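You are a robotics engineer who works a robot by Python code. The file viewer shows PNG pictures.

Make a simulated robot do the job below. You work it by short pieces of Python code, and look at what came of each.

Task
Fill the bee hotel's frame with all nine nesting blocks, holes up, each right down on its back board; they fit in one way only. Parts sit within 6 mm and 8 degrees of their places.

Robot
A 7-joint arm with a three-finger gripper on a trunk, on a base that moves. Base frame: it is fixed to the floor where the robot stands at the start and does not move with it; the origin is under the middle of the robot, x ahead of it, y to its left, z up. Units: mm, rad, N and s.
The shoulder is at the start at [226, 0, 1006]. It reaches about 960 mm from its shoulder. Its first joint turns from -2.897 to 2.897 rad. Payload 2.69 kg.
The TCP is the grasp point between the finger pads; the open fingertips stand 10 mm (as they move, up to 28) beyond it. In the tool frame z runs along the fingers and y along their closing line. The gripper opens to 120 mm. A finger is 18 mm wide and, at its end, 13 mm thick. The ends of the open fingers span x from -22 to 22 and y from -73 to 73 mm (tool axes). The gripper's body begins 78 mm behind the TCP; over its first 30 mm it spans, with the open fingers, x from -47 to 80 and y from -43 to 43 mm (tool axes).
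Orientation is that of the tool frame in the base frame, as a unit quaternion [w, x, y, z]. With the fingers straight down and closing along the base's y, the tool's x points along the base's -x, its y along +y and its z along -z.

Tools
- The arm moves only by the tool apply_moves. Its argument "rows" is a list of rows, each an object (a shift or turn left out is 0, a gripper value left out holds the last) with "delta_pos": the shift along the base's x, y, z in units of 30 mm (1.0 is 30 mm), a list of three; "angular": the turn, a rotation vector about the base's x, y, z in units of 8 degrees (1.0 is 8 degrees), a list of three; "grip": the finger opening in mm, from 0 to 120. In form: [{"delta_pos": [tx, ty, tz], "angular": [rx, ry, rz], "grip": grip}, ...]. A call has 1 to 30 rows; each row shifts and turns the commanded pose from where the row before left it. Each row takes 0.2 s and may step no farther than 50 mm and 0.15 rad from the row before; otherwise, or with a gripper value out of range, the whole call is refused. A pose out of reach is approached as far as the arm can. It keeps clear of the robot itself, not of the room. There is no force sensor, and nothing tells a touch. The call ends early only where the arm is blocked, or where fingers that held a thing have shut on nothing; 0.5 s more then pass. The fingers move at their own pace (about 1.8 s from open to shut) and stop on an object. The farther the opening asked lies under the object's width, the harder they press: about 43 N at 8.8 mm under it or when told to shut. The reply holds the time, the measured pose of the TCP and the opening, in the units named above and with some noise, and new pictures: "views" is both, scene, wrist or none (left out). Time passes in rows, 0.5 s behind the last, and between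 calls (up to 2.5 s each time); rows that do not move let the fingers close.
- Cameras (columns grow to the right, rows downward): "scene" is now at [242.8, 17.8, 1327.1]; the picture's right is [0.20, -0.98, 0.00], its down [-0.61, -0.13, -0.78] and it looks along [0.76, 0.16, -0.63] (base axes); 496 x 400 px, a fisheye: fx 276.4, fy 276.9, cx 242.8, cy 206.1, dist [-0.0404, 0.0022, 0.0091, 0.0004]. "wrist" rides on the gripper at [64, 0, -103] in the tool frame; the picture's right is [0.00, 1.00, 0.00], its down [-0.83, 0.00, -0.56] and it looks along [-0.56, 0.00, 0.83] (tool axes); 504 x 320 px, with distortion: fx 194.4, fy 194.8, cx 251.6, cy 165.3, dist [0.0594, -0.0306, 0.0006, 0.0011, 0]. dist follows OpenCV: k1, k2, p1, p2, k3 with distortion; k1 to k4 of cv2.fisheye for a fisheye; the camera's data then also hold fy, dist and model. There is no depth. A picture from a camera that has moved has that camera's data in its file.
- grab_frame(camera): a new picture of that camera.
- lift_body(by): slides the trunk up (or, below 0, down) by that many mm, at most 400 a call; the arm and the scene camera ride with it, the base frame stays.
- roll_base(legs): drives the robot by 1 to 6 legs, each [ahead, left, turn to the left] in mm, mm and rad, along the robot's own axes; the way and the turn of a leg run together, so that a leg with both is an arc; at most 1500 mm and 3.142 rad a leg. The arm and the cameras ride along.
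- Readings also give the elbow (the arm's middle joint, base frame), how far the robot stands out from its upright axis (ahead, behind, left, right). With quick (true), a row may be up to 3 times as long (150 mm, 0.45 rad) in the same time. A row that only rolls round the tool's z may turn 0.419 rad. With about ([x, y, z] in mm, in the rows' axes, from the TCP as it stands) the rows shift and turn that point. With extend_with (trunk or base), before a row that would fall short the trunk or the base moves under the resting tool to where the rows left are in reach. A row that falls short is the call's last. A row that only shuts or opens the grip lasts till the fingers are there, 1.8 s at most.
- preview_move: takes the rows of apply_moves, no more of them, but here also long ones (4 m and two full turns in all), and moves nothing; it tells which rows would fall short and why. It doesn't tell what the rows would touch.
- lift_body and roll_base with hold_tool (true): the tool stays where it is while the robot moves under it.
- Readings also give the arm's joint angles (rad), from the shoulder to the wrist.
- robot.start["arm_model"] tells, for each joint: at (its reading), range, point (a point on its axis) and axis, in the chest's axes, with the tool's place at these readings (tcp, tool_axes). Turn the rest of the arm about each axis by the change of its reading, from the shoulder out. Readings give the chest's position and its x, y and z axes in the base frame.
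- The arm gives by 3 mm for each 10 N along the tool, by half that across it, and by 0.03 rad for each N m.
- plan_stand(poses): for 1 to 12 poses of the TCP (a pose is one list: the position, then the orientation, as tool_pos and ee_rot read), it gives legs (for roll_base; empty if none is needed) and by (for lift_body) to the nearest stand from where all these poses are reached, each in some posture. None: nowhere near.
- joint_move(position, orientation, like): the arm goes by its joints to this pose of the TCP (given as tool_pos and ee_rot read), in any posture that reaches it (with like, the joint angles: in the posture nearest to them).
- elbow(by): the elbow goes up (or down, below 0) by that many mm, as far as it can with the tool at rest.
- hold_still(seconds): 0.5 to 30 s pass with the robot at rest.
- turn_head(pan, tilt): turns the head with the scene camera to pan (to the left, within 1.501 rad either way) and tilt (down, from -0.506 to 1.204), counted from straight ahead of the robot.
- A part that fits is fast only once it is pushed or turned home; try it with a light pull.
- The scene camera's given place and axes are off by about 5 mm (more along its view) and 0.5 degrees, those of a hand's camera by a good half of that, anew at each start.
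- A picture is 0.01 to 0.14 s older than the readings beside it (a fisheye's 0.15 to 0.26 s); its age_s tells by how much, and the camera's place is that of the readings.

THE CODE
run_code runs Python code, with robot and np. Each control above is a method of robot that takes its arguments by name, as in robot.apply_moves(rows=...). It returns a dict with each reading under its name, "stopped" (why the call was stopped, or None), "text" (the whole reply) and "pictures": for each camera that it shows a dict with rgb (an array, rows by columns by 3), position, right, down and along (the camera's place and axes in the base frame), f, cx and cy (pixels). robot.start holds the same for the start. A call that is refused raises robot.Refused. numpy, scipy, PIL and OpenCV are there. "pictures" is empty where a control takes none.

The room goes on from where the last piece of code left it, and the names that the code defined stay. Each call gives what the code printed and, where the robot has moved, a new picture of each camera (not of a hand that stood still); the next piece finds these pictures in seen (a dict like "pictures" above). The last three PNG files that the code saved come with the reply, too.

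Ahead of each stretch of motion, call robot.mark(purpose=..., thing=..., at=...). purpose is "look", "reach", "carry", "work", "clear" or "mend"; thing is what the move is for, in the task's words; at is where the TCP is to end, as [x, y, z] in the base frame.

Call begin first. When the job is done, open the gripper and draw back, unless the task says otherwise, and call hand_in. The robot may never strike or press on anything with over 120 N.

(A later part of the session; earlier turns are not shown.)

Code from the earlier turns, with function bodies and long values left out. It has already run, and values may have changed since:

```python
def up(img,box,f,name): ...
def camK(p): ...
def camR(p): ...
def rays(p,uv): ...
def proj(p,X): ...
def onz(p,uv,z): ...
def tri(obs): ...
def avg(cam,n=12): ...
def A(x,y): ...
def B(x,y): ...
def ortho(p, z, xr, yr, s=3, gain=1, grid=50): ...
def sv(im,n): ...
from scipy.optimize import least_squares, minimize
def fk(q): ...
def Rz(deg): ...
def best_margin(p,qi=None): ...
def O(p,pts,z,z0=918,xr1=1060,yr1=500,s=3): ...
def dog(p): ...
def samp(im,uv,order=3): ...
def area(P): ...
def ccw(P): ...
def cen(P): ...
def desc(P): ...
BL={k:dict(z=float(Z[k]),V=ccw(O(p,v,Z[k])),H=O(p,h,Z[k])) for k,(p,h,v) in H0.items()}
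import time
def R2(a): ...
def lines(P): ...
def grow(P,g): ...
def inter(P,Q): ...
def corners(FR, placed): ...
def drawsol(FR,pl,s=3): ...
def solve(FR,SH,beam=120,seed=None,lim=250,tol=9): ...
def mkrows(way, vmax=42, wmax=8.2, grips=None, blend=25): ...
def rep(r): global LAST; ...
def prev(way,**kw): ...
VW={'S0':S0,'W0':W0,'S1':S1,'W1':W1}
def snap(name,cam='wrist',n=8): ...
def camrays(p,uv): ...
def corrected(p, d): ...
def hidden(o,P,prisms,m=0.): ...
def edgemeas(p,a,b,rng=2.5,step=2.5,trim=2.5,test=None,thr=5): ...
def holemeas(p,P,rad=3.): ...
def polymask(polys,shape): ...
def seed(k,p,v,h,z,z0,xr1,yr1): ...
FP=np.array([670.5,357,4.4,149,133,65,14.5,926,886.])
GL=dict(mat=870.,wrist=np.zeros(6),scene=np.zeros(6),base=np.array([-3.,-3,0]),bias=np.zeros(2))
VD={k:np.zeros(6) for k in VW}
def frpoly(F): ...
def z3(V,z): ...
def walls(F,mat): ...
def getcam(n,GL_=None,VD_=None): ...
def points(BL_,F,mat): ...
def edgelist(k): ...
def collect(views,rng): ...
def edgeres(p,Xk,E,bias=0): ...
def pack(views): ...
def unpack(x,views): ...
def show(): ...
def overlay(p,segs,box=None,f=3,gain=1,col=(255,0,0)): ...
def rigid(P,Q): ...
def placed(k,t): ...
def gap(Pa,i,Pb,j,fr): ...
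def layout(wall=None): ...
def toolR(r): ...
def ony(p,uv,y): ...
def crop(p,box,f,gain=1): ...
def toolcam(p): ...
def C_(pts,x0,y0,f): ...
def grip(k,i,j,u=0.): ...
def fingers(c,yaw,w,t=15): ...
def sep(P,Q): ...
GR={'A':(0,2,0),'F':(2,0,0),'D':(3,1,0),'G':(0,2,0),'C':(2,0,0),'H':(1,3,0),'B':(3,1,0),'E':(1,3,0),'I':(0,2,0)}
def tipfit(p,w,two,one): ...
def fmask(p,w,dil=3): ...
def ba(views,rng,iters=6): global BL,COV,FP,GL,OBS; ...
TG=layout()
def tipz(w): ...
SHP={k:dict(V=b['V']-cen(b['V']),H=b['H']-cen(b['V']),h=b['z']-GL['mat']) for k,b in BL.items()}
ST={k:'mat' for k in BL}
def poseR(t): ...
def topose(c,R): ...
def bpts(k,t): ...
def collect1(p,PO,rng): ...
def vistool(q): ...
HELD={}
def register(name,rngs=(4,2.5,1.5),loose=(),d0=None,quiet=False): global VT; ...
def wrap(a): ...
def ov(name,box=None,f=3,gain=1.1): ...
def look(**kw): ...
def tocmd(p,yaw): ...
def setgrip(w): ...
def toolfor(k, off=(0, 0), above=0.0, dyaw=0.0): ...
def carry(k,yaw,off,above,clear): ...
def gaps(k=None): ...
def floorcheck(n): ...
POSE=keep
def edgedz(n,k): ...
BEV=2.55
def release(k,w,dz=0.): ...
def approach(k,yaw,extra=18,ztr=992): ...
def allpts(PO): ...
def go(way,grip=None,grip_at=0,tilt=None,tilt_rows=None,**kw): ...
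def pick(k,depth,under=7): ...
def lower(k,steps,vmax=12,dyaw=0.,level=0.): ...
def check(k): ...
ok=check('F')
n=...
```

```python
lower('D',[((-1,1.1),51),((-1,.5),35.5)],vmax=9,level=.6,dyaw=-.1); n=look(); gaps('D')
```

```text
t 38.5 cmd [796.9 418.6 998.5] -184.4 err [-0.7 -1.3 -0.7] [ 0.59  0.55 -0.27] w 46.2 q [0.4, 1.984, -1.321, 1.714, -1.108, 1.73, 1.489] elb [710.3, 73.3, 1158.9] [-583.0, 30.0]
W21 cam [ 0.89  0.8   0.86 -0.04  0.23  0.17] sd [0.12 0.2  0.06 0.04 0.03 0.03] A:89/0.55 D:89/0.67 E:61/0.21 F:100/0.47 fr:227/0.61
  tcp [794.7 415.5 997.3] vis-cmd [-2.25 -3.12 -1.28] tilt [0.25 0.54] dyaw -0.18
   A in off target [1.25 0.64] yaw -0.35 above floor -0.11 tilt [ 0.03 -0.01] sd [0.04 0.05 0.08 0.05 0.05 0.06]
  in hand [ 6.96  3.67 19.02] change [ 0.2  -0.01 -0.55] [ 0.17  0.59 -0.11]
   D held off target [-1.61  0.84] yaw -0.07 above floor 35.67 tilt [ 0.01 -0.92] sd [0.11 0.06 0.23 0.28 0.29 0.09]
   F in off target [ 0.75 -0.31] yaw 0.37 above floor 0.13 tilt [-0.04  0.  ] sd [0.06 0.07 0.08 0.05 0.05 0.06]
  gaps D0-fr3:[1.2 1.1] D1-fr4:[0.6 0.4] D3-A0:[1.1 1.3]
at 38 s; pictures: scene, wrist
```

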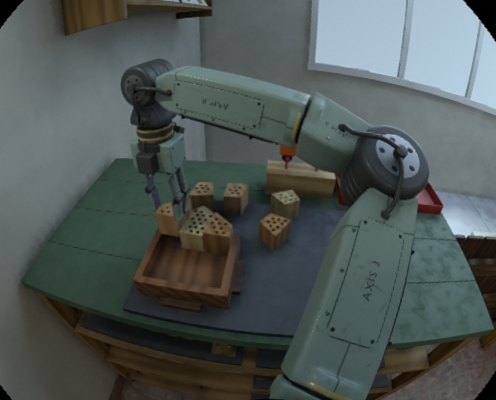

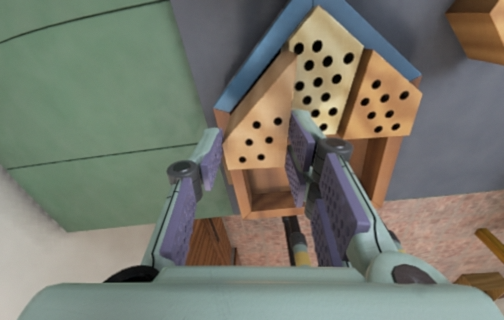

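```python
def holes(n,k): return [o for o in VW[n]['obs'] if o[0]==k][0][2]
for n_ in('W19','W20','W21'): print(holes(n_,'D')[:,1:].round(2).tolist())
edgedz('W21','D'); edgedz('W19','D')
```

```text
[[260.63, 156.72], [241.98, 159.22], [268.76, 139.62], [248.64, 141.92], [277.5, 120.89], [256.17, 124.43]]
[[260.57, 156.74], [242.0, 159.26], [268.73, 139.62], [248.68, 141.91], [277.66, 120.9], [256.21, 124.48]]
[[260.58, 156.75], [242.04, 159.26], [268.73, 139.64], [248.69, 141.92], [277.65, 120.91], [256.2, 124.49]]
W21 D 0 1 42 px -0.01 dz 0.04
W21 D 1 2 3 px 0.17 dz 0.51
W21 D 2 3 15 px -0.03 dz -0.04
W21 D 3 0 10 px -0.02 dz -0.05
W19 D 0 1 41 px -0.0 dz 0.01
W19 D 1 2 3 px 0.41 dz 1.23
W19 D 2 3 19 px -0.08 dz -0.1
W19 D 3 0 15 px -0.05 dz -0.14
W19 D 4 5 33 px -0.3 dz 1.78
at 38 s; pictures: none, as the robot has not moved
```

```python
def fixheld(n,k):
    q=VW[n]['reg']; _,E,Hh=[o for o in VW[n]['obs'] if o[0]==k][0]; P=VW[n]['POSE'][k]
    def f(x):
        X=bpts(k,x); return np.r_[edgeres(q,X,E,.1)*E[:,2]/.2,(proj(q,X[Hh[:,0].astype(int)])-Hh[:,1:]).ravel()*7,(x[2]-BL[k]['z'])/.1,x[3:5]/.04]
    x=least_squares(f,np.r_[P[:2],BL[k]['z'],0,0,P[5]],loss='soft_l1').x; t,R=vistool(q)
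    HELD.update(c=R.T@(x[:3]-t),R=R.T@poseR(x)); HELD.update(c0=HELD['c'],R0=HELD['R'],holes={int(h[0]):h[1:] for h in Hh})
    print('depth',(tipz(VW[n]['rd']['gripper_width'])-HELD['c'][2]).round(1))
def useheld(n,k):
    d=np.array([h[1:]-HELD['holes'][int(h[0])] for h in holes(n,k) if int(h[0]) in HELD['holes']]); m=np.abs(d).mean()
    if m<.2: t,R=VT; HELD.update(c=HELD['c0'],R=HELD['R0']); POSE[k]=topose(t+R@HELD['c'],R@HELD['R'])
    P=POSE[k]; print('HELD',k,'slip px',m.round(2),'off',(P[:2]-TG[k][:2]).round(2),'yaw',round(wrap(P[5]-TG[k][2]),2),'above',round(P[2]-SHP[k]['h']-FP[8],2),'tilt',P[3:5].round(2)); gaps(k)
def lookh(k): n=look(); useheld(n,k); return n
fixheld('W19','D'); useheld('W21','D')
lower('D',[((-1.2,.3),32),((-1,.3),20),((0,.3),5),((0,.3),.2)],vmax=10,level=.8,dyaw=-.1); n=lookh('D')
```

```text
depth 6.9
HELD D slip px 0.05 off [-2.02  0.9 ] yaw -0.14 above 34.65 tilt [0.21 0.37]
  gaps D0-fr3:[2.2 2.1] D1-fr4:[ 0.2 -0. ] D3-A0:[1.2 1.4]
t 40.0 cmd [798.9 418.  964.1] -184.4 err [ 0.3 -0.4  1.5] [ 0.35  0.22 -0.31] w 46.2 q [0.407, 1.948, -1.368, 1.763, -1.154, 1.679, 1.497] elb [717.0, 69.4, 1147.8] [-583.0, 30.0]
W22 cam [ 0.65  2.27  1.44 -0.2   0.24  0.21] sd [0.08 0.16 0.05 0.04 0.02 0.03] A:98/0.59 D:88/0.68 E:36/0.27 F:110/0.65 fr:333/0.63
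  tcp [798.1 414.5 963.4] vis-cmd [-0.79 -3.55 -0.64] tilt [0.12 0.4 ] dyaw -0.29
   A in off target [1.26 0.56] yaw -0.38 above floor -0.21 tilt [0.05 0.  ] sd [0.04 0.05 0.08 0.05 0.05 0.06]
  in hand [ 6.54  3.63 20.09] change [-0.03 -0.02  0.04] [ 0.43  0.38 -0.07]
   D held off target [ 1.45 -0.15] yaw -0.14 above floor 0.78 tilt [ 0.47 -0.19] sd [0.1  0.05 0.24 0.38 0.33 0.1 ]
   F in off target [ 0.77 -0.33] yaw 0.38 above floor 0.11 tilt [-0.01 -0.02] sd [0.06 0.07 0.08 0.04 0.05 0.05]
HELD D slip px 0.05 off [ 1.47 -0.17] yaw -0.21 above 0.83 tilt [0.08 0.23]
  gaps D0-fr3:[0.6 0.3] D1-fr4:[1.7 1.4] D3-A0:[0.4 0.5]
at 40 s; pictures: scene, wrist
```

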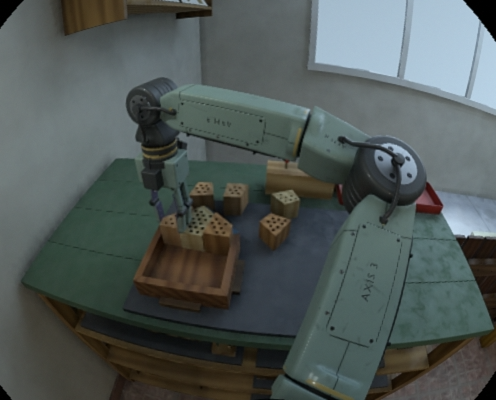

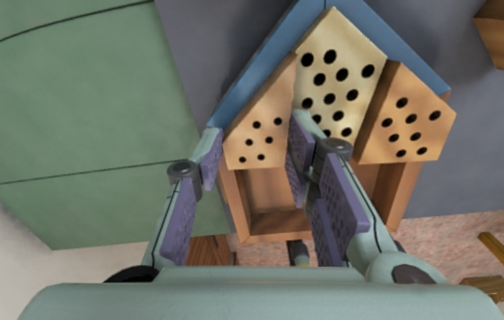

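```python
release('D',58); ok=check('D')
GR['G']=(0,2,1)
if ok and approach('G',-234): n=look()
```

```text
t 40.5 cmd [798.9 418.  964.1] -184.4 err [ 0.4 -0.4  1.4] [ 0.35  0.22 -0.2 ] w 57.6 q [0.407, 1.946, -1.368, 1.763, -1.155, 1.679, 1.497] elb [717.0, 69.4, 1147.8] [-583.0, 30.0]
D free: off [0.04 0.61] yaw -0.1 above -1.7 tilt [0.14 0.23]
  gaps D0-fr3:[0.9 0.7] D1-fr4:[0.9 0.7] D3-A0:[1.  1.3]
at 41 s; pictures: scene, wrist
```

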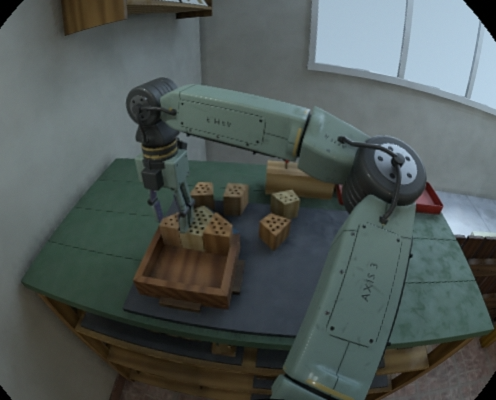

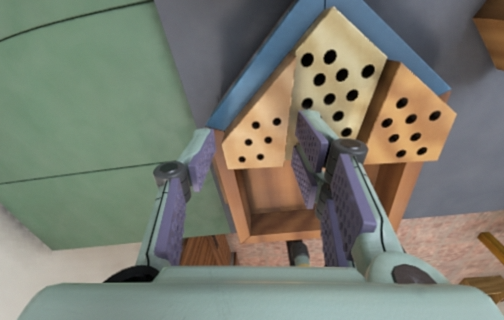

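```python
for k in 'DAF':
    for n_ in('W22','W23'): print(k,holes(n_,k)[:4].round(2).tolist())
print(VW['W22']['reg']['position'],VW['W23']['reg']['position'])
edgedz('W23','D'); floorcheck('W23')
sv(ov('W23',(170,0,470,240),5),'a.png')
```

```text
D [[8.0, 260.58, 156.74], [9.0, 242.05, 159.26], [10.0, 268.75, 139.59], [11.0, 248.69, 141.91]]
D [[8.0, 259.87, 156.5], [9.0, 241.62, 158.97], [10.0, 267.82, 139.62], [11.0, 248.05, 141.85]]
A [[10.0, 367.69, 70.61], [11.0, 329.55, 56.41], [12.0, 341.57, 74.33], [13.0, 351.76, 94.64]]
A [[10.0, 367.71, 70.85], [11.0, 329.53, 56.63], [12.0, 341.5, 74.61], [13.0, 351.75, 94.94]]
F [[8.0, 386.47, 122.26], [9.0, 401.53, 102.31], [10.0, 393.3, 137.57], [11.0, 410.82, 118.3]]
F [[8.0, 386.41, 122.52], [9.0, 401.58, 102.57], [10.0, 393.32, 137.85], [11.0, 410.77, 118.58]]
[ 862.26661882  411.29347354 1065.30434247] [ 861.66749519  411.13962093 1065.71465233]
W23 D 0 1 41 px 0.02 dz -0.08
W23 D 1 2 8 px 0.02 dz 0.05
W23 D 2 3 16 px -0.05 dz -0.06
W23 D 3 0 15 px -0.1 dz -0.37
0 25 px 0.07 dz 0.1
1 3 px -0.3 dz -0.34
3 56 px 0.84 dz -3.63
4 29 px 0.27 dz 1.28
5 20 px -0.28 dz -0.49
9 18 px 0.53 dz 3.41
10 28 px 0.07 dz 0.1
11 11 px -0.21 dz -0.21
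12 51 px 0.02 dz 0.03
13 64 px -0.11 dz 0.99
14 36 px -0.13 dz -0.39
at 41 s; pictures: a.png
```

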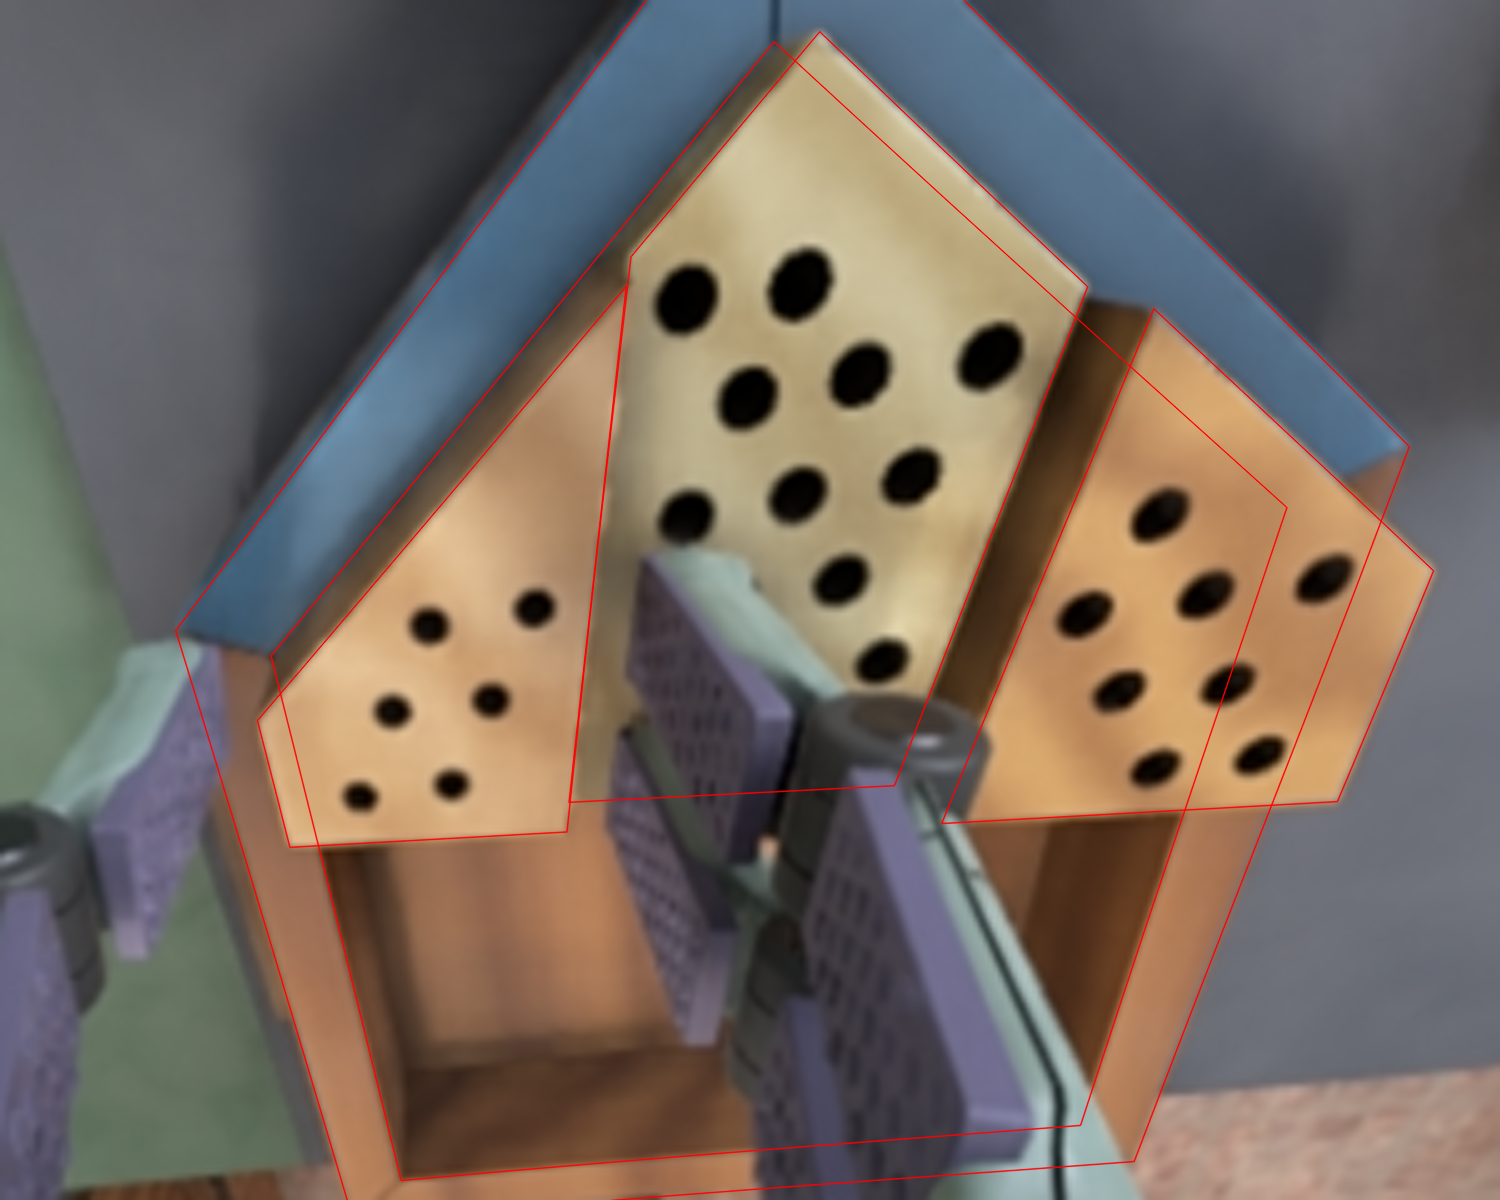

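```python
if approach('G',-234): n=look(); sv(ov(n),'a.png')
```

```text
9 every row is in reach
t 42.8 cmd [952.2 189.1 972.4] -234.1 err [0.3 1.  1. ] [ 0.36  0.2  -0.15] w 64.7 q [0.721, 1.95, -1.473, 1.412, -1.203, 1.719, 1.682] elb [669.0, -24.7, 1139.7] [-583.0, 30.0]
W24 cam [ 1.7   1.26  1.49 -0.02 -0.21  0.02] sd [0.1  0.1  0.07 0.03 0.03 0.02] C:66/0.29 E:34/0.44 F:7/0.11 G:122/0.60 H:48/0.58 I:9/0.53 fr:71/0.58
  tcp [950.6 187.9 972.6] vis-cmd [-1.57 -1.14  0.22] tilt [0.35 0.05] dyaw -0.11
   A in off target [1.06 0.53] yaw -0.38 above floor 0.0 tilt [0. 0.] sd [0.5  0.5  0.1  0.05 0.05 0.7 ]
   D in off target [0.04 0.61] yaw -0.1 above floor 0.0 tilt [0. 0.] sd [0.5  0.5  0.1  0.05 0.05 0.7 ]
   F in off target [ 0.4  -0.68] yaw 0.36 above floor 0.0 tilt [-0.  0.] sd [0.42 0.35 0.1  0.05 0.05 0.54]
at 43 s; pictures: scene, wrist, a.png
```

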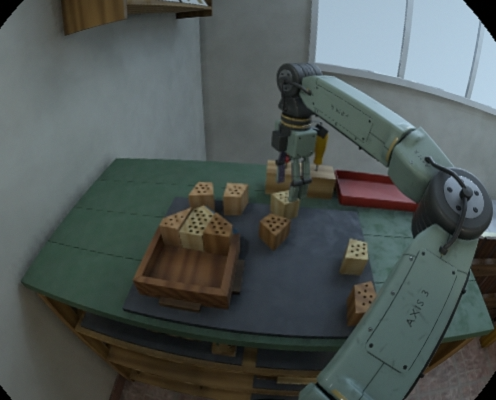

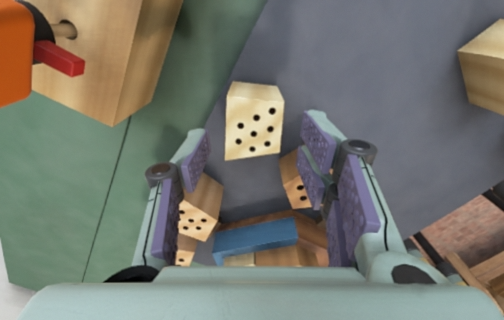

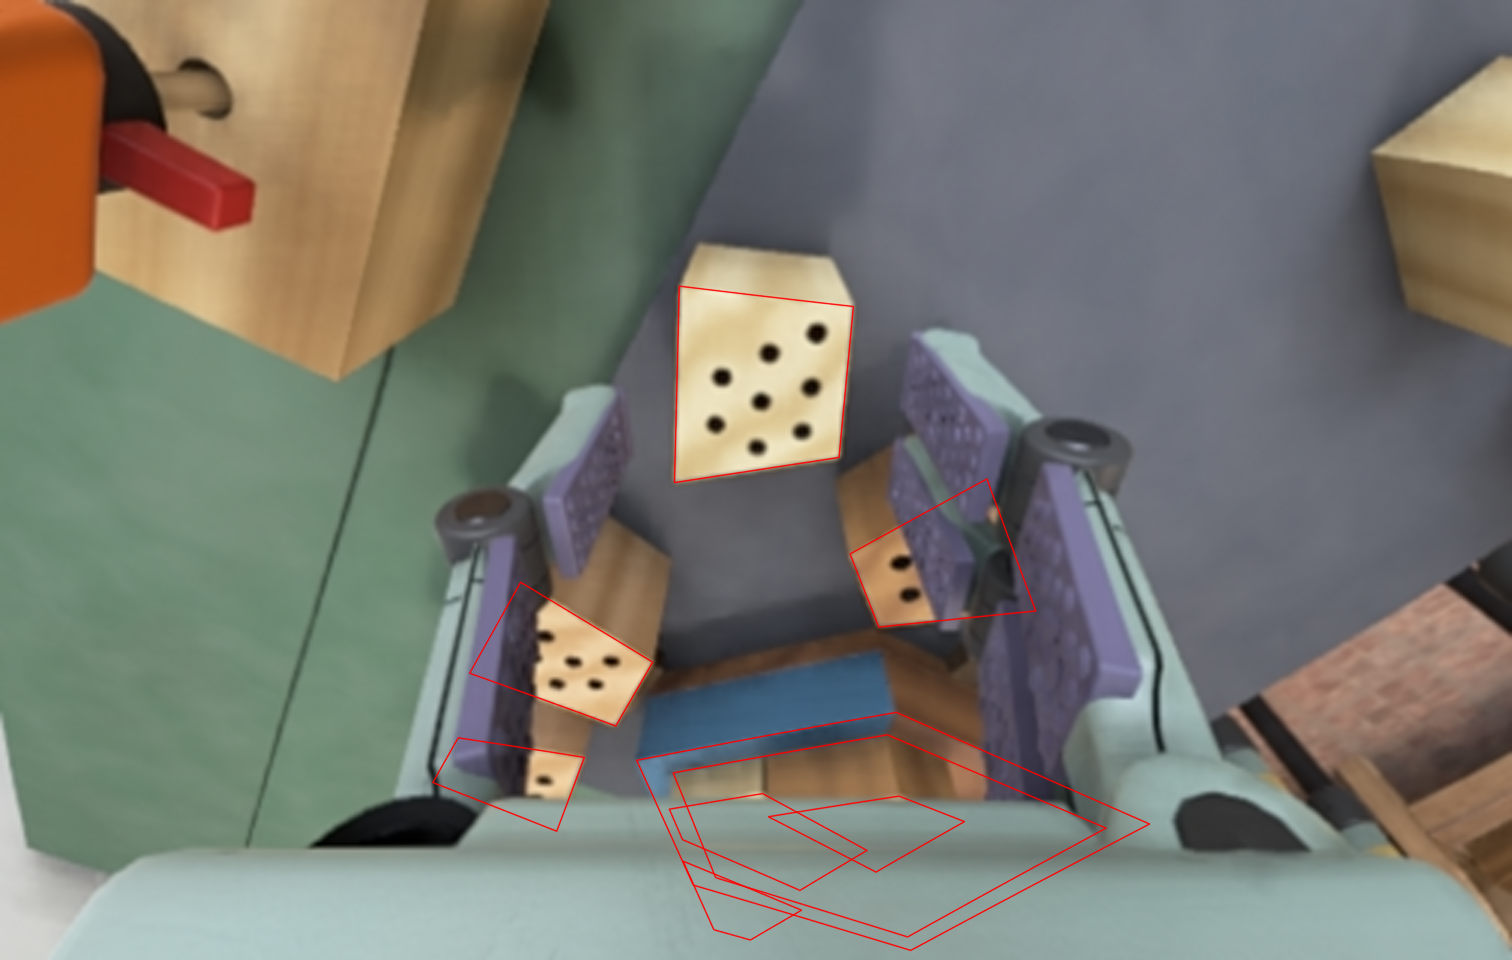

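```python
n=pick('G',16); fixheld(n,'G'); sv(ov(n,(150,30,360,230),5),'a.png')
```

```text
t 43.9 cmd [953.8 190.2 937. ] -234.0 err [ 0.8 -1.   0.3] [-0.21 -0.41 -0.1 ] w 64.7 q [0.728, 1.911, -1.511, 1.463, -1.244, 1.662, 1.703] elb [671.4, -31.7, 1127.5] [-583.0, 30.0]
t 45.5 cmd [953.8 190.2 937. ] -234.0 err [ 0.7 -1.2  0.4] [-0.21 -0.41 -0.1 ] w 46.4 q [0.73, 1.911, -1.51, 1.463, -1.244, 1.662, 1.703] elb [671.4, -31.7, 1127.5] [-583.0, 30.0]
W25 cam [ 2.55  0.07  1.41 -0.19 -0.01  0.09] sd [0.31 0.45 0.17 0.13 0.09 0.06] C:11/0.22 E:20/0.24 G:97/0.38 H:35/0.31
  tcp [953.3 188.6 936.7] vis-cmd [-0.49 -1.61 -0.32] tilt [-0.08 -0.22] dyaw -0.1
   A in off target [1.06 0.53] yaw -0.38 above floor 0.0 tilt [0. 0.] sd [0.5  0.5  0.1  0.05 0.05 0.7 ]
   D in off target [0.04 0.61] yaw -0.1 above floor 0.0 tilt [0. 0.] sd [0.5  0.5  0.1  0.05 0.05 0.7 ]
   F in off target [ 0.4  -0.68] yaw 0.36 above floor 0.0 tilt [0. 0.] sd [0.5  0.5  0.1  0.05 0.05 0.7 ]
  in hand [-2.38 -1.63 10.93] change [-1.38 -0.94  0.07] [-0.48 -0.42  0.35]
   G held off target [ 264.53 -213.3 ] yaw -154.5 above floor -14.6 tilt [-0.02  0.42] sd [0.15 0.17 0.21 0.14 0.21 0.13]
width 46.7 depth 16.0
depth 16.2
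at 46 s; pictures: scene, wrist, a.png
```

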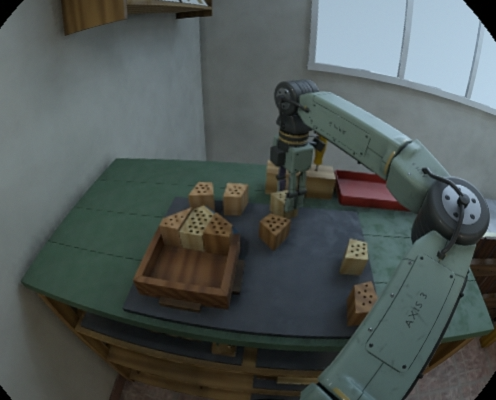

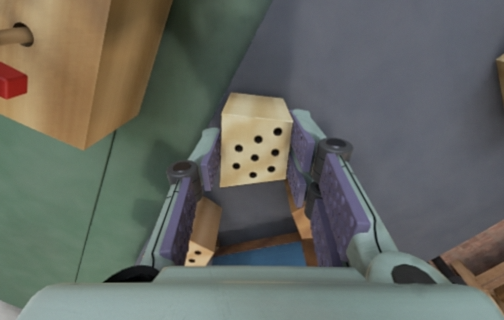

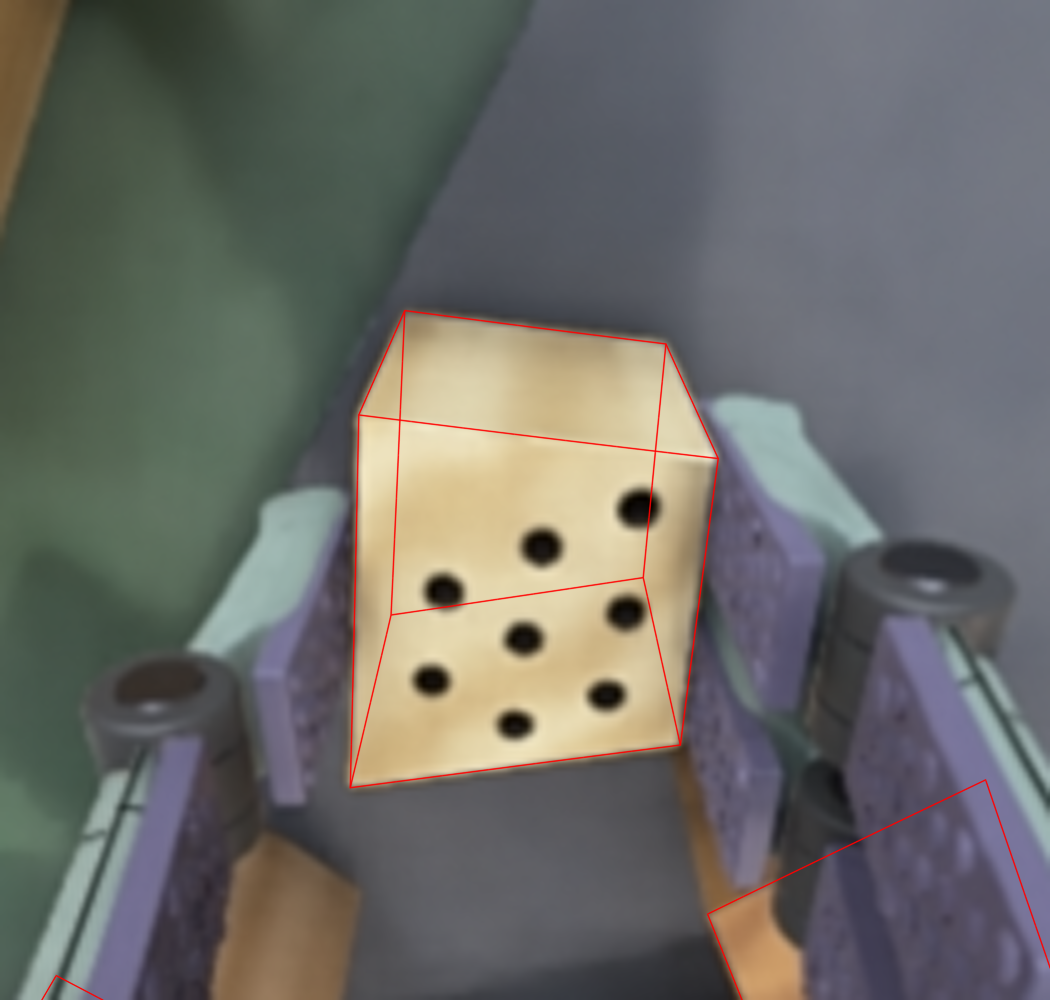

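```python
useheld(n,'G')
if carry('G',-80,(4,-4),39,958): n=lookh('G'); sv(ov(n),'a.png')
```

```text
HELD G slip px 0.0 off [ 264.56 -213.38] yaw -154.67 above -14.37 tilt [0.01 0.02]
  gaps G2-fr0:[243.4 243.4] G1-fr4:[350. 350.]
23 every row is in reach
t 50.7 cmd [694.4 404.9 990.4] -79.3 err [ 0.8 -1.3  0.4] [0.06 0.25 0.04] w 46.4 q [0.431, 1.88, -1.141, 2.028, -1.089, 1.791, -0.04] elb [714.0, 55.8, 1129.8] [-583.0, 30.0]
W26 cam [-0.05  2.06  1.39 -0.06 -0.14  0.01] sd [0.07 0.1  0.05 0.02 0.02 0.01] A:3/0.03 D:81/0.48 E:8/0.61 F:2/0.11 G:91/0.40 H:50/0.41 I:96/0.46 fr:288/0.53
  tcp [695.  402.6 989.7] vis-cmd [ 0.64 -2.3  -0.75] tilt [0.05 0.29] dyaw 0.04
   A in off target [0.96 0.46] yaw -0.43 above floor -0.0 tilt [-0.  0.] sd [0.22 0.34 0.1  0.05 0.05 0.54]
   D in off target [0.9  0.17] yaw -0.36 above floor -0.03 tilt [0.   0.02] sd [0.09 0.04 0.09 0.05 0.05 0.07]
   F in off target [ 0.3  -0.73] yaw 0.31 above floor 0.0 tilt [-0.  0.] sd [0.36 0.46 0.1  0.05 0.05 0.68]
  in hand [-2.5  -1.59 11.1 ] change [-0.22  0.02  0.39] [-0.59 -0.27 -0.69]
   G held off target [ 5.16 -4.91] yaw 0.82 above floor 38.19 tilt [-0.28 -0.52] sd [0.06 0.07 0.14 0.1  0.23 0.12]
HELD G slip px 0.05 off [ 5.1 -4.7] yaw 0.14 above 38.58 tilt [-0.13  0.11]
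  gaps G2-fr0:[5.6 5.9] G1-fr4:[6.6 6.3]
at 51 s; pictures: scene, wrist, a.png
```

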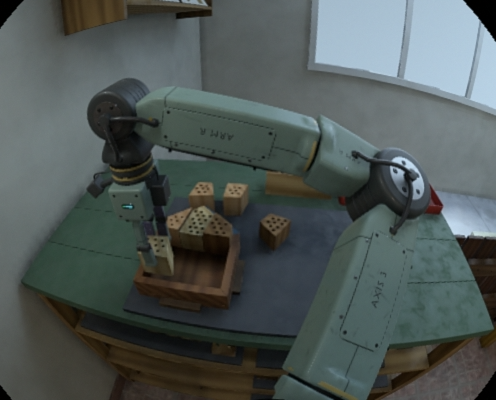

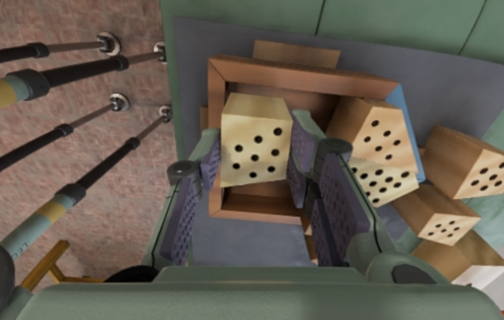

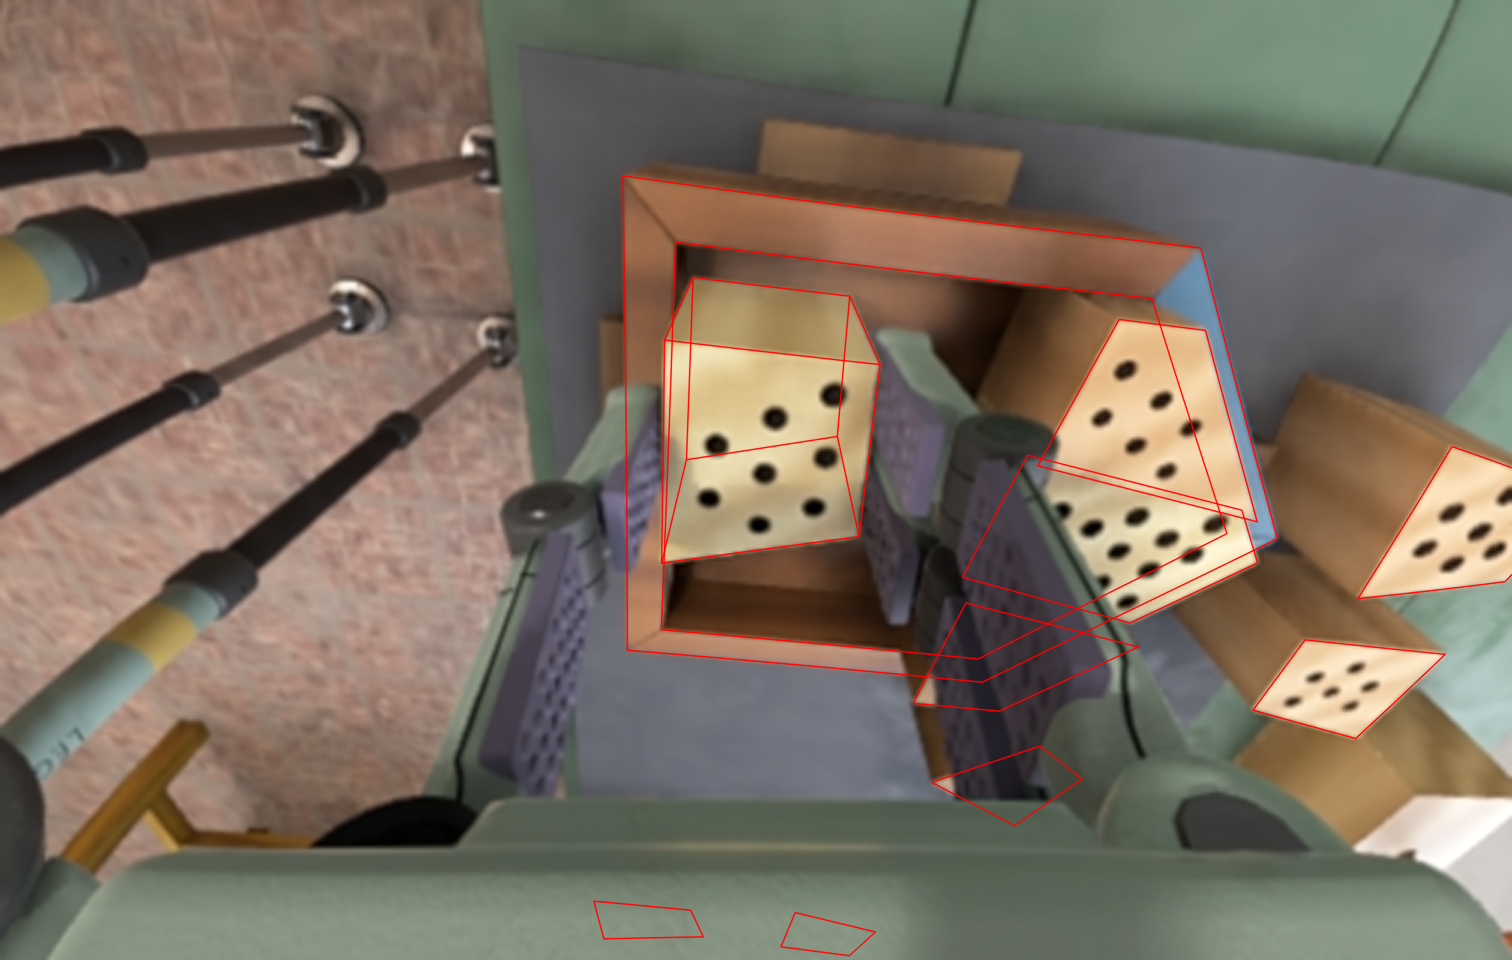

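```python
lower('G',[((3,-3),26),((-.8,.7),5),((-.8,.7),-.3)],vmax=11,dyaw=-.25); n=lookh('G')
```

```text
t 52.1 cmd [688.6 410.4 951.5] -79.7 err [ 0.7 -0.6  0.1] [-0.01  0.16 -0.14] w 46.4 q [0.426, 1.843, -1.211, 2.091, -1.148, 1.73, 0.002] elb [722.2, 55.9, 1112.0] [-583.0, 30.0]
W27 cam [ 0.18  2.84  0.73 -0.26 -0.05  0.1 ] sd [0.08 0.08 0.05 0.02 0.02 0.01] A:3/0.17 D:68/0.45 G:68/0.74 H:26/0.49 I:41/0.42 fr:328/0.65
  tcp [689.6 408.1 950.8] vis-cmd [ 1.02 -2.28 -0.7 ] tilt [-0.11  0.24] dyaw -0.16
   A in off target [1.03 0.57] yaw -0.33 above floor 0.0 tilt [ 0. -0.] sd [0.24 0.37 0.1  0.05 0.05 0.5 ]
   D in off target [0.79 0.57] yaw -0.06 above floor 0.07 tilt [ 0.   -0.03] sd [0.11 0.05 0.09 0.05 0.05 0.08]
   F in off target [ 0.3  -0.73] yaw 0.31 above floor 0.0 tilt [0. 0.] sd [0.5  0.5  0.1  0.05 0.05 0.7 ]
  in hand [-2.25 -1.61 10.67] change [ 0.04 -0.   -0.03] [-0.32  0.31 -0.45]
   G held off target [-0.32  0.85] yaw 0.0 above floor -0.21 tilt [ 0.06 -0.2 ] sd [0.05 0.13 0.25 0.24 0.3  0.13]
HELD G slip px 0.05 off [-0.31  0.81] yaw -0.45 above -0.24 tilt [-0.3   0.06]
  gaps G2-fr0:[0.9 0.6] G1-fr4:[1.1 0.3]
at 52 s; pictures: scene, wrist
```

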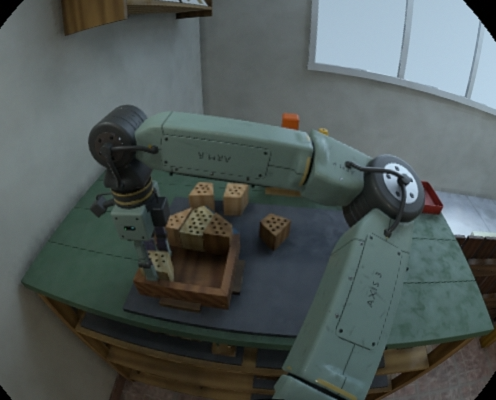

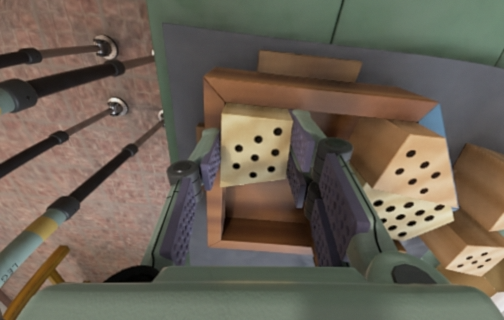

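```python
def check(k):
    ST[k]='mat'; n=look(loose=(k,),quiet=True); ST[k]='in'; P=POSE[k]
    print(k,'free: off',(P[:2]-TG[k][:2]).round(2),'yaw',round(wrap(P[5]-TG[k][2]),2),'above',round(P[2]-SHP[k]['h']-FP[8],2),'tilt',P[3:5].round(2)); gaps(k)
    return -2.2<P[2]-SHP[k]['h']-FP[8]<1.2
release('G',60); ok=check('G')
GR['C']=(2,0,-5)
if ok and approach('C',-99): n=look(); sv(ov(n),'a.png')
```

```text
t 52.9 cmd [688.6 410.4 951.5] -79.7 err [ 0.7 -0.6 -0. ] [ 0.13  0.34 -0.14] w 60.3 q [0.426, 1.841, -1.211, 2.093, -1.148, 1.73, 0.0] elb [722.2, 55.9, 1112.0] [-583.0, 30.0]
G free: off [-0.36  0.18] yaw 0.28 above -1.43 tilt [-0.51 -0.41]
  gaps G2-fr0:[0.6 1. ] G1-fr4:[1.2 1. ]
13 every row is in reach
t 55.9 cmd [808.   25.3 970.5] -99.7 err [-1.3 -3.4 -0.2] [-0.07  0.09  0.18] w 71.6 q [1.333, 1.834, -1.232, 1.887, -1.203, 1.799, -0.766] elb [508.7, -159.0, 1114.0] [-583.0, 30.0]
W29 cam [ 0.35  0.85  0.61 -0.02 -0.03 -0.  ] sd [0.14 0.21 0.1  0.07 0.05 0.02] B:123/0.42 C:136/0.33
  tcp [807.4  21.9 968.8] vis-cmd [-0.51 -3.44 -1.66] tilt [0.07 0.2 ] dyaw 0.22
   A in off target [0.97 0.66] yaw -0.19 above floor 0.0 tilt [0. 0.] sd [0.5  0.5  0.1  0.05 0.05 0.7 ]
   D in off target [0.74 0.62] yaw -0.04 above floor 0.0 tilt [0. 0.] sd [0.5  0.5  0.1  0.05 0.05 0.7 ]
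   F in off target [ 0.39 -0.68] yaw 0.36 above floor 0.0 tilt [0. 0.] sd [0.5  0.5  0.1  0.05 0.05 0.7 ]
   G in off target [-0.36  0.18] yaw 0.28 above floor 0.0 tilt [0. 0.] sd [0.5  0.5  0.1  0.05 0.05 0.7 ]
at 56 s; pictures: scene, wrist, a.png
```

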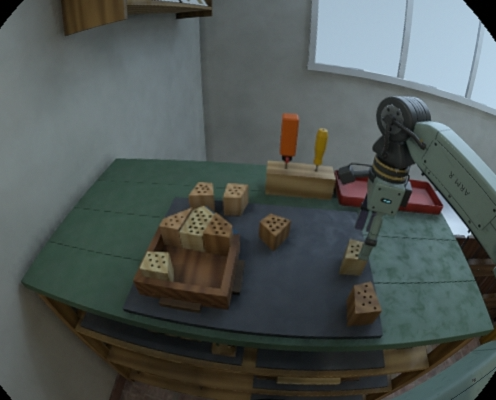

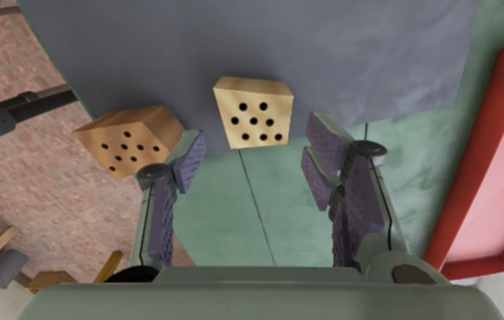

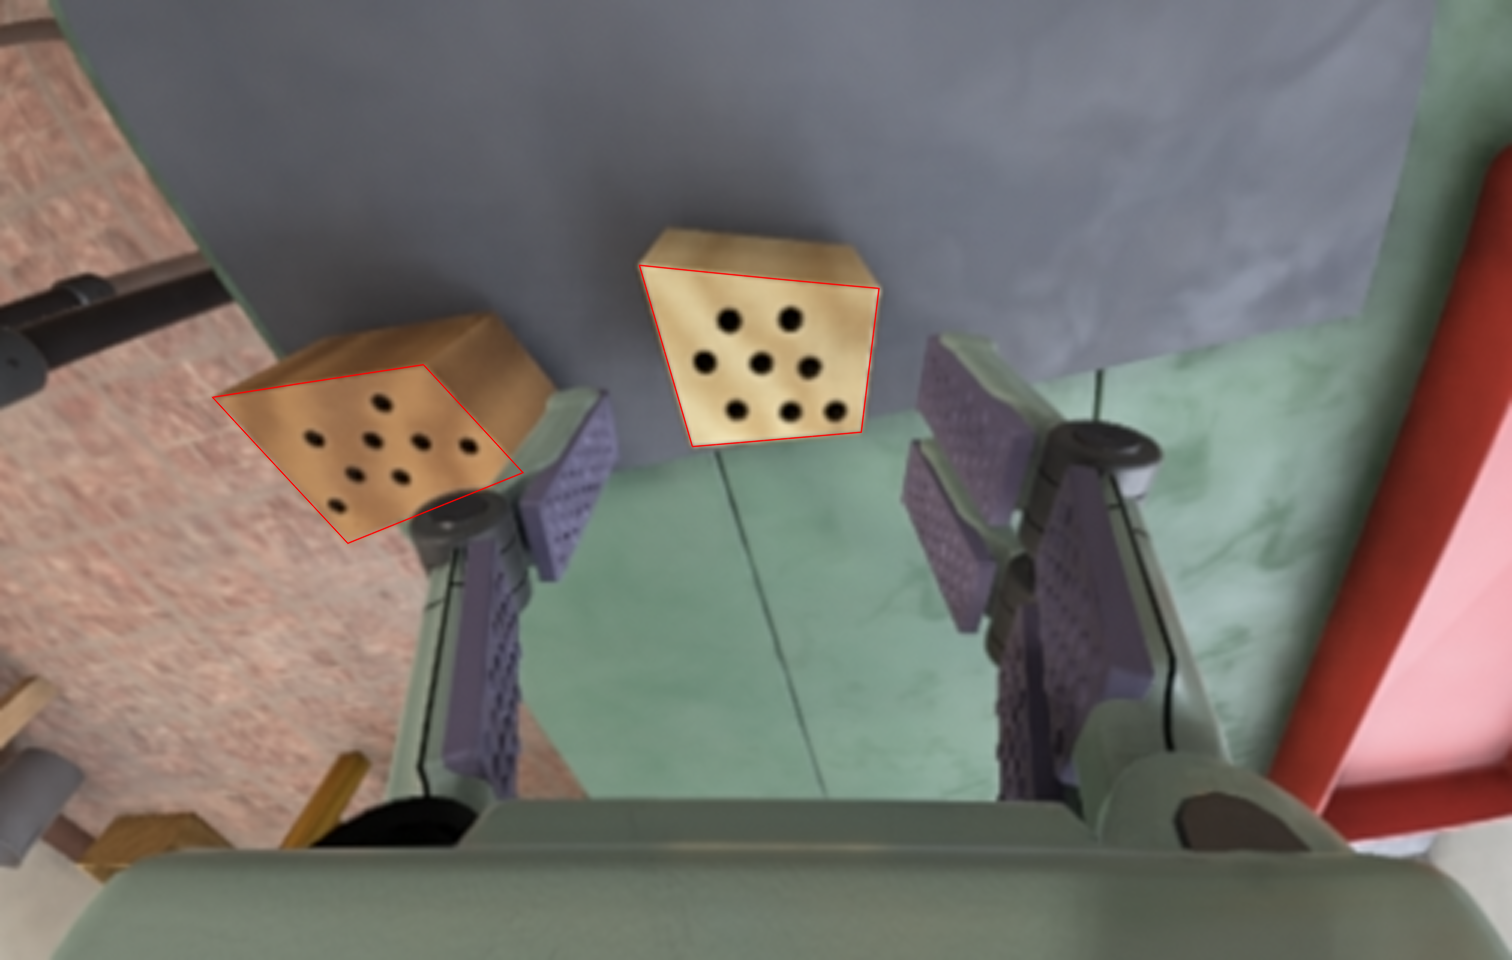

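```python
def bigba(names):
    # views: first survey (OBS) and later registered wrist views
    V_={}
    for n,k,E,Hh in OBS:
        if n in('W1','W2','W3','W4','W5'): V_.setdefault(n,dict(obs=[],st={}))['obs'].append((k,E,Hh))
    for n in names:
        PO=VW[n]['POSE']; o=[]; st={}
        for k,E,Hh in VW[n]['obs']:
            if k!='fr':
                P=PO[k]; onmat=np.linalg.norm(P[:2]-cen(BL[k]['V']))<3
                if HELDV.get(n)==k: continue
                if not onmat: st[k]=P
            o.append((k,E,Hh))
        V_[n]=dict(obs=o,st=st)
    par={'fr':FP.copy(),'mat':np.array([GL['mat']]),'bias':np.array([.1])}
    for k,b in BL.items(): par['s'+k]=np.r_[b['z'],b['V'].ravel(),b['H'].ravel()]; par['z'+k]=np.array([14.])
    for n,v in V_.items():
        par['c'+n]=VD[n].copy()
        for k,P in v['st'].items(): par[n+k]=P[[0,1,5]].copy()
    C0={k:cen(b['V']) for k,b in BL.items()}
    def vres(n):
        v=V_[n]; q=corrected(corrected(VW[n],GL['wrist']),par['c'+n]); r=[]
        for k,E,Hh in v['obs']:
            if k=='fr': F=par['fr']; I=frpoly(F); X=np.r_[z3(I,F[7]),z3(I,F[8]-BEV),z3(grow(I,F[6]),F[7])]
            else:
                s_=par['s'+k]; m=BL[k]['V'].size; Vv=s_[1:1+m].reshape(-1,2); X=np.r_[z3(Vv,s_[0]),z3(Vv,par['mat'][0]),z3(s_[1+m:].reshape(-1,2),s_[0])]
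                if k in v['st']: t=par[n+k]; X=(X-[*C0[k],0])@Rz(t[2]).T+[t[0],t[1],par['z'+k][0]]
            if len(E): r.append(edgeres(q,X,E,par['bias'][0])*E[:,2]/.2)
            if len(Hh): r.append((proj(q,X[Hh[:,0].astype(int)])-Hh[:,1:]).ravel()*10)
        return np.concatenate(r)
    def pri():
        r=[par['c'+n]/[1,1,1,.15,.15,.15] for n in V_]+[(par['z'+k]-14)/10 for k in BL]
        for k in BL:
            ns=[n for n in V_ if k in V_[n]['st']]
            for a,b in zip(ns,ns[1:]): d=par[b+k]-par[a+k]; r.append(np.r_[d[:2],wrap(d[2])]/[.08,.08,.1])
        return np.concatenate(r)
    keys=list(par); idx=[(k,i) for k in keys for i in range(len(par[k]))]; base={n:vres(n) for n in V_}; p0=pri(); J=[]
    for k,i in idx:
        par[k][i]+=1e-3
        aff=lambda n:(k=='c'+n) if k[0]=='c' else (k[:-1]==n) if k[0]=='W' else any(o[0]==k[1] for o in V_[n]['obs']) if k[0] in 'sz' else True
        J.append(np.concatenate([(vres(n)-base[n]) if aff(n) else np.zeros(len(base[n])) for n in V_]+[pri()-p0]).astype(np.float32)*1e3); par[k][i]-=1e-3
    from scipy.sparse import csr_matrix,diags
    J=csr_matrix(np.array(J).T).astype(float); npri=6*len(V_)+9
    for it in range(25):
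        r=np.concatenate([vres(n) for n in V_]); p_=pri(); w=np.r_[1/(1+(r/1.2)**2),np.ones(npri),1/(1+(p_[npri:]/(3 if it<8 else 1))**2)]
        Hs=(J.T@diags(w)@J).toarray()+1e-4*np.eye(len(idx)); dx=np.linalg.solve(Hs,J.T@(w*np.r_[r,p_]))
        for (k,i),d in zip(idx,dx): par[k][i]-=d
    print('mad',np.median(np.abs(r)).round(2),'frame',par['fr'].round(2),'mat',par['mat'].round(2),'bias',par['bias'].round(2))
    for k in BL:
        m=BL[k]['V'].size; print(k,'top',par['s'+k][0].round(2),'rise',par['z'+k].round(2),desc(par['s'+k][1:1+m].reshape(-1,2)))
    return par
HELDV={**{f'W{i}':'A' for i in range(6,11)},**{f'W{i}':'F' for i in range(13,17)},**{f'W{i}':'D' for i in range(19,23)},**{f'W{i}':'G' for i in range(25,28)}}
t=time.time(); par=bigba([f'W{i}' for i in range(6,30) if i not in(9,10)]); print(time.time()-t)
for k in par:
    if k[0]=='c': print(k,par[k].round(2))
```

```text
mad 0.37 frame [669.59 355.23   4.26 151.78 136.2   65.79  14.14 917.49 886.57] mat [872.65] bias [0.05]
A top 919.85 rise [13.86] <0:139.0> 74.4 <1:86.2> 50.2 <2:96.1> 67.8 <3:119.9> 42.7 <4:98.7> 25.7 area 4204
B top 921.27 rise [14.] <0:81.0> 52.7 <1:85.0> 67.1 <2:83.5> 38.3 <3:110.5> 60.0 area 2836
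C top 923.83 rise [14.] <0:73.7> 49.7 <1:95.4> 48.1 <2:96.0> 38.8 <3:94.9> 57.9 area 2309
D top 927.72 rise [14.07] <0:40.6> 71.1 <1:131.2> 22.3 <2:94.1> 43.2 <3:94.1> 73.0 area 2169
E top 919.78 rise [14.] <0:102.1> 55.7 <1:71.5> 63.1 <2:80.1> 49.5 <3:106.3> 37.1 area 2550
F top 929.82 rise [14.1] <0:85.5> 34.1 <1:130.9> 54.4 <2:60.1> 66.7 <3:83.6> 54.0 area 2490
G top 925.85 rise [13.55] <0:99.7> 43.5 <1:96.5> 43.0 <2:89.8> 57.0 <3:74.0> 49.7 area 2289
H top 929.7 rise [14.] <0:83.9> 41.5 <1:108.1> 55.9 <2:77.9> 53.0 <3:90.0> 59.0 area 2665
I top 931.59 rise [14.] <0:69.4> 61.4 <1:85.0> 50.0 <2:106.0> 36.4 <3:99.6> 60.6 area 2617
4.385032892227173
cW1 [ 1.62 -0.41 -0.42 -0.    0.08 -0.05]
cW2 [ 0.92 -1.03 -0.67 -0.02  0.12 -0.09]
cW3 [-0.13  0.64  0.52  0.06 -0.05  0.07]
cW4 [-0.06  0.58  1.36 -0.07  0.03  0.05]
cW5 [-0.69  0.74 -0.83 -0.04 -0.09 -0.07]
cW6 [ 0.23 -0.69 -0.8  -0.05  0.02  0.04]
cW7 [ 0.46 -0.55 -0.42 -0.12 -0.03  0.01]
cW8 [ 1.09 -0.04 -0.19 -0.1   0.02  0.04]
cW11 [ 0.29  0.03  0.14 -0.02  0.1   0.04]
cW12 [ 1.68  1.65 -0.19 -0.04  0.12  0.11]
cW13 [ 0.6   1.05  0.59  0.03 -0.15 -0.05]
cW14 [ 0.91  0.24  0.44 -0.05  0.14  0.04]
cW15 [ 0.62 -0.51  0.28 -0.04  0.04  0.12]
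cW16 [ 0.76  0.14 -1.13  0.06 -0.1  -0.04]
cW17 [ 0.6   0.23  0.68  0.   -0.01  0.01]
cW18 [ 0.92  0.54  0.96  0.    0.   -0.03]
cW19 [-0.06  1.29  1.37 -0.25  0.05  0.07]
cW20 [-0.44  0.28  0.47  0.02  0.15  0.1 ]
cW21 [-0.06  0.62  0.46  0.06  0.19  0.12]
cW22 [-0.32  1.99  1.11 -0.11  0.2   0.13]
cW23 [-0.14  2.41  0.98 -0.03  0.16  0.05]
cW24 [ 0.11  0.49  1.57 -0.05 -0.05  0.04]
cW25 [ 1.36 -0.36  1.4  -0.06  0.03  0.11]
cW26 [ 0.18  1.11  0.9  -0.04 -0.11 -0.01]
cW27 [ 0.48  2.    0.24 -0.19 -0.05  0.09]
cW28 [ 0.55  2.14  0.2  -0.16 -0.07  0.09]
cW29 [ 0.56  0.68  1.01 -0.06  0.14  0.06]
at 56 s; pictures: none, as the robot has not moved
```

```python
def adopt(par):
    global FP,TG,SHP
    FP=par['fr'].copy(); GL['mat']=par['mat'][0]; FP[8]=GL['mat']+14.0
    for k in BL:
        c0=cen(BL[k]['V']); m=BL[k]['V'].size; s_=par['s'+k]; BL[k]=dict(z=s_[0],V=s_[1:1+m].reshape(-1,2).copy(),H=s_[1+m:].reshape(-1,2).copy()); c1=cen(BL[k]['V'])
        SHP[k]=dict(V=BL[k]['V']-c1,H=BL[k]['H']-c1,h=s_[0]-GL['mat'])
        if ST[k]=='mat': POSE[k]=np.r_[c1,s_[0],0,0,0]
        else:
            t=par[[n for n in par if n[0]=='W' and n[-1]==k][-1]]; POSE[k]=np.r_[t[:2]+R2(np.radians(t[2]))@(c1-c0),s_[0]+14,0,0,t[2]]
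    for n in par:
        if n[0]=='c': VD[n[1:]]=par[n].copy()
    TG=layout()
adopt(par)
_er=edgeres
def edgeres(p,X,E,bias=0): return _er(p,X,E,bias*.5)
register('W29'); gaps()
n=pick('C',15); fixheld(n,'C'); HELDV[n]='C'; sv(ov(n,(150,30,360,230),5),'a.png')
```

```text
gaps wall,inner [1.27 1.13] rms 0.1 max 0.23
W29 cam [ 0.52  0.63  0.97 -0.08  0.15  0.06] sd [0.13 0.2  0.1  0.07 0.04 0.02] B:124/0.23 C:136/0.30
  tcp [808.   21.7 968.5] vis-cmd [ 0.03 -3.65 -2.01] tilt [-0.02  0.02] dyaw 0.27
   A in off target [1.24 0.47] yaw -0.35 above floor 0.0 tilt [0. 0.] sd [0.5  0.5  0.1  0.05 0.05 0.7 ]
   D in off target [0.87 0.4 ] yaw -0.14 above floor 0.0 tilt [0. 0.] sd [0.5  0.5  0.1  0.05 0.05 0.7 ]
   F in off target [ 0.39 -0.59] yaw 0.18 above floor 0.0 tilt [0. 0.] sd [0.5  0.5  0.1  0.05 0.05 0.7 ]
   G in off target [-0.32  0.54] yaw 0.01 above floor 0.0 tilt [0. 0.] sd [0.5  0.5  0.1  0.05 0.05 0.7 ]
  gaps G2-fr0:[0.9 0.9] F0-fr1:[0.6 0.7] F1-fr2:[0.6 0.8] A3-fr2:[0.5 0.3] A4-fr3:[0.3 0. ] D0-fr3:[0.5 0.3] D1-fr4:[1.  0.8] G1-fr4:[0.7 0.6] D3-A0:[0.9 1.1] F2-A2:[2.1 2.6]
t 57.0 cmd [808.6  28.5 937. ] -99.9 err [ 0.3 -1.1  0.1] [ 0.35  0.29 -0.09] w 71.6 q [1.332, 1.794, -1.285, 1.929, -1.25, 1.752, -0.738] elb [511.0, -160.8, 1096.0] [-583.0, 30.0]
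t 58.2 cmd [808.6  28.5 937. ] -99.9 err [ 0.3 -1.1  0.3] [ 0.35  0.29 -0.09] w 54.0 q [1.332, 1.794, -1.285, 1.929, -1.25, 1.752, -0.738] elb [511.0, -160.8, 1096.0] [-583.0, 30.0]
W30 cam [ 0.38  0.13  1.68 -0.11  0.26 -0.09] sd [0.18 0.23 0.28 0.08 0.08 0.06] B:166/0.41 C:122/0.36
  tcp [810.   26.3 935.5] vis-cmd [ 1.4  -2.25 -1.52] tilt [0.14 0.02] dyaw 0.12
   A in off target [1.24 0.47] yaw -0.35 above floor 0.0 tilt [0. 0.] sd [0.5  0.5  0.1  0.05 0.05 0.7 ]
  in hand [ 3.87 -1.34 11.87] change [-1.13 -0.73  0.67] [-0.05 -0.42 -0.44]
   C held off target [  55.17 -283.94] yaw 76.27 above floor -14.18 tilt [-0.28  0.05] sd [0.14 0.17 0.28 0.12 0.2  0.11]
   D in off target [0.87 0.4 ] yaw -0.14 above floor 0.0 tilt [0. 0.] sd [0.5  0.5  0.1  0.05 0.05 0.7 ]
   F in off target [ 0.39 -0.59] yaw 0.18 above floor 0.0 tilt [0. 0.] sd [0.5  0.5  0.1  0.05 0.05 0.7 ]
   G in off target [-0.32  0.54] yaw 0.01 above floor 0.0 tilt [0. 0.] sd [0.5  0.5  0.1  0.05 0.05 0.7 ]
width 53.7 depth 14.3
depth 14.4
at 58 s; pictures: scene, wrist, a.png
```

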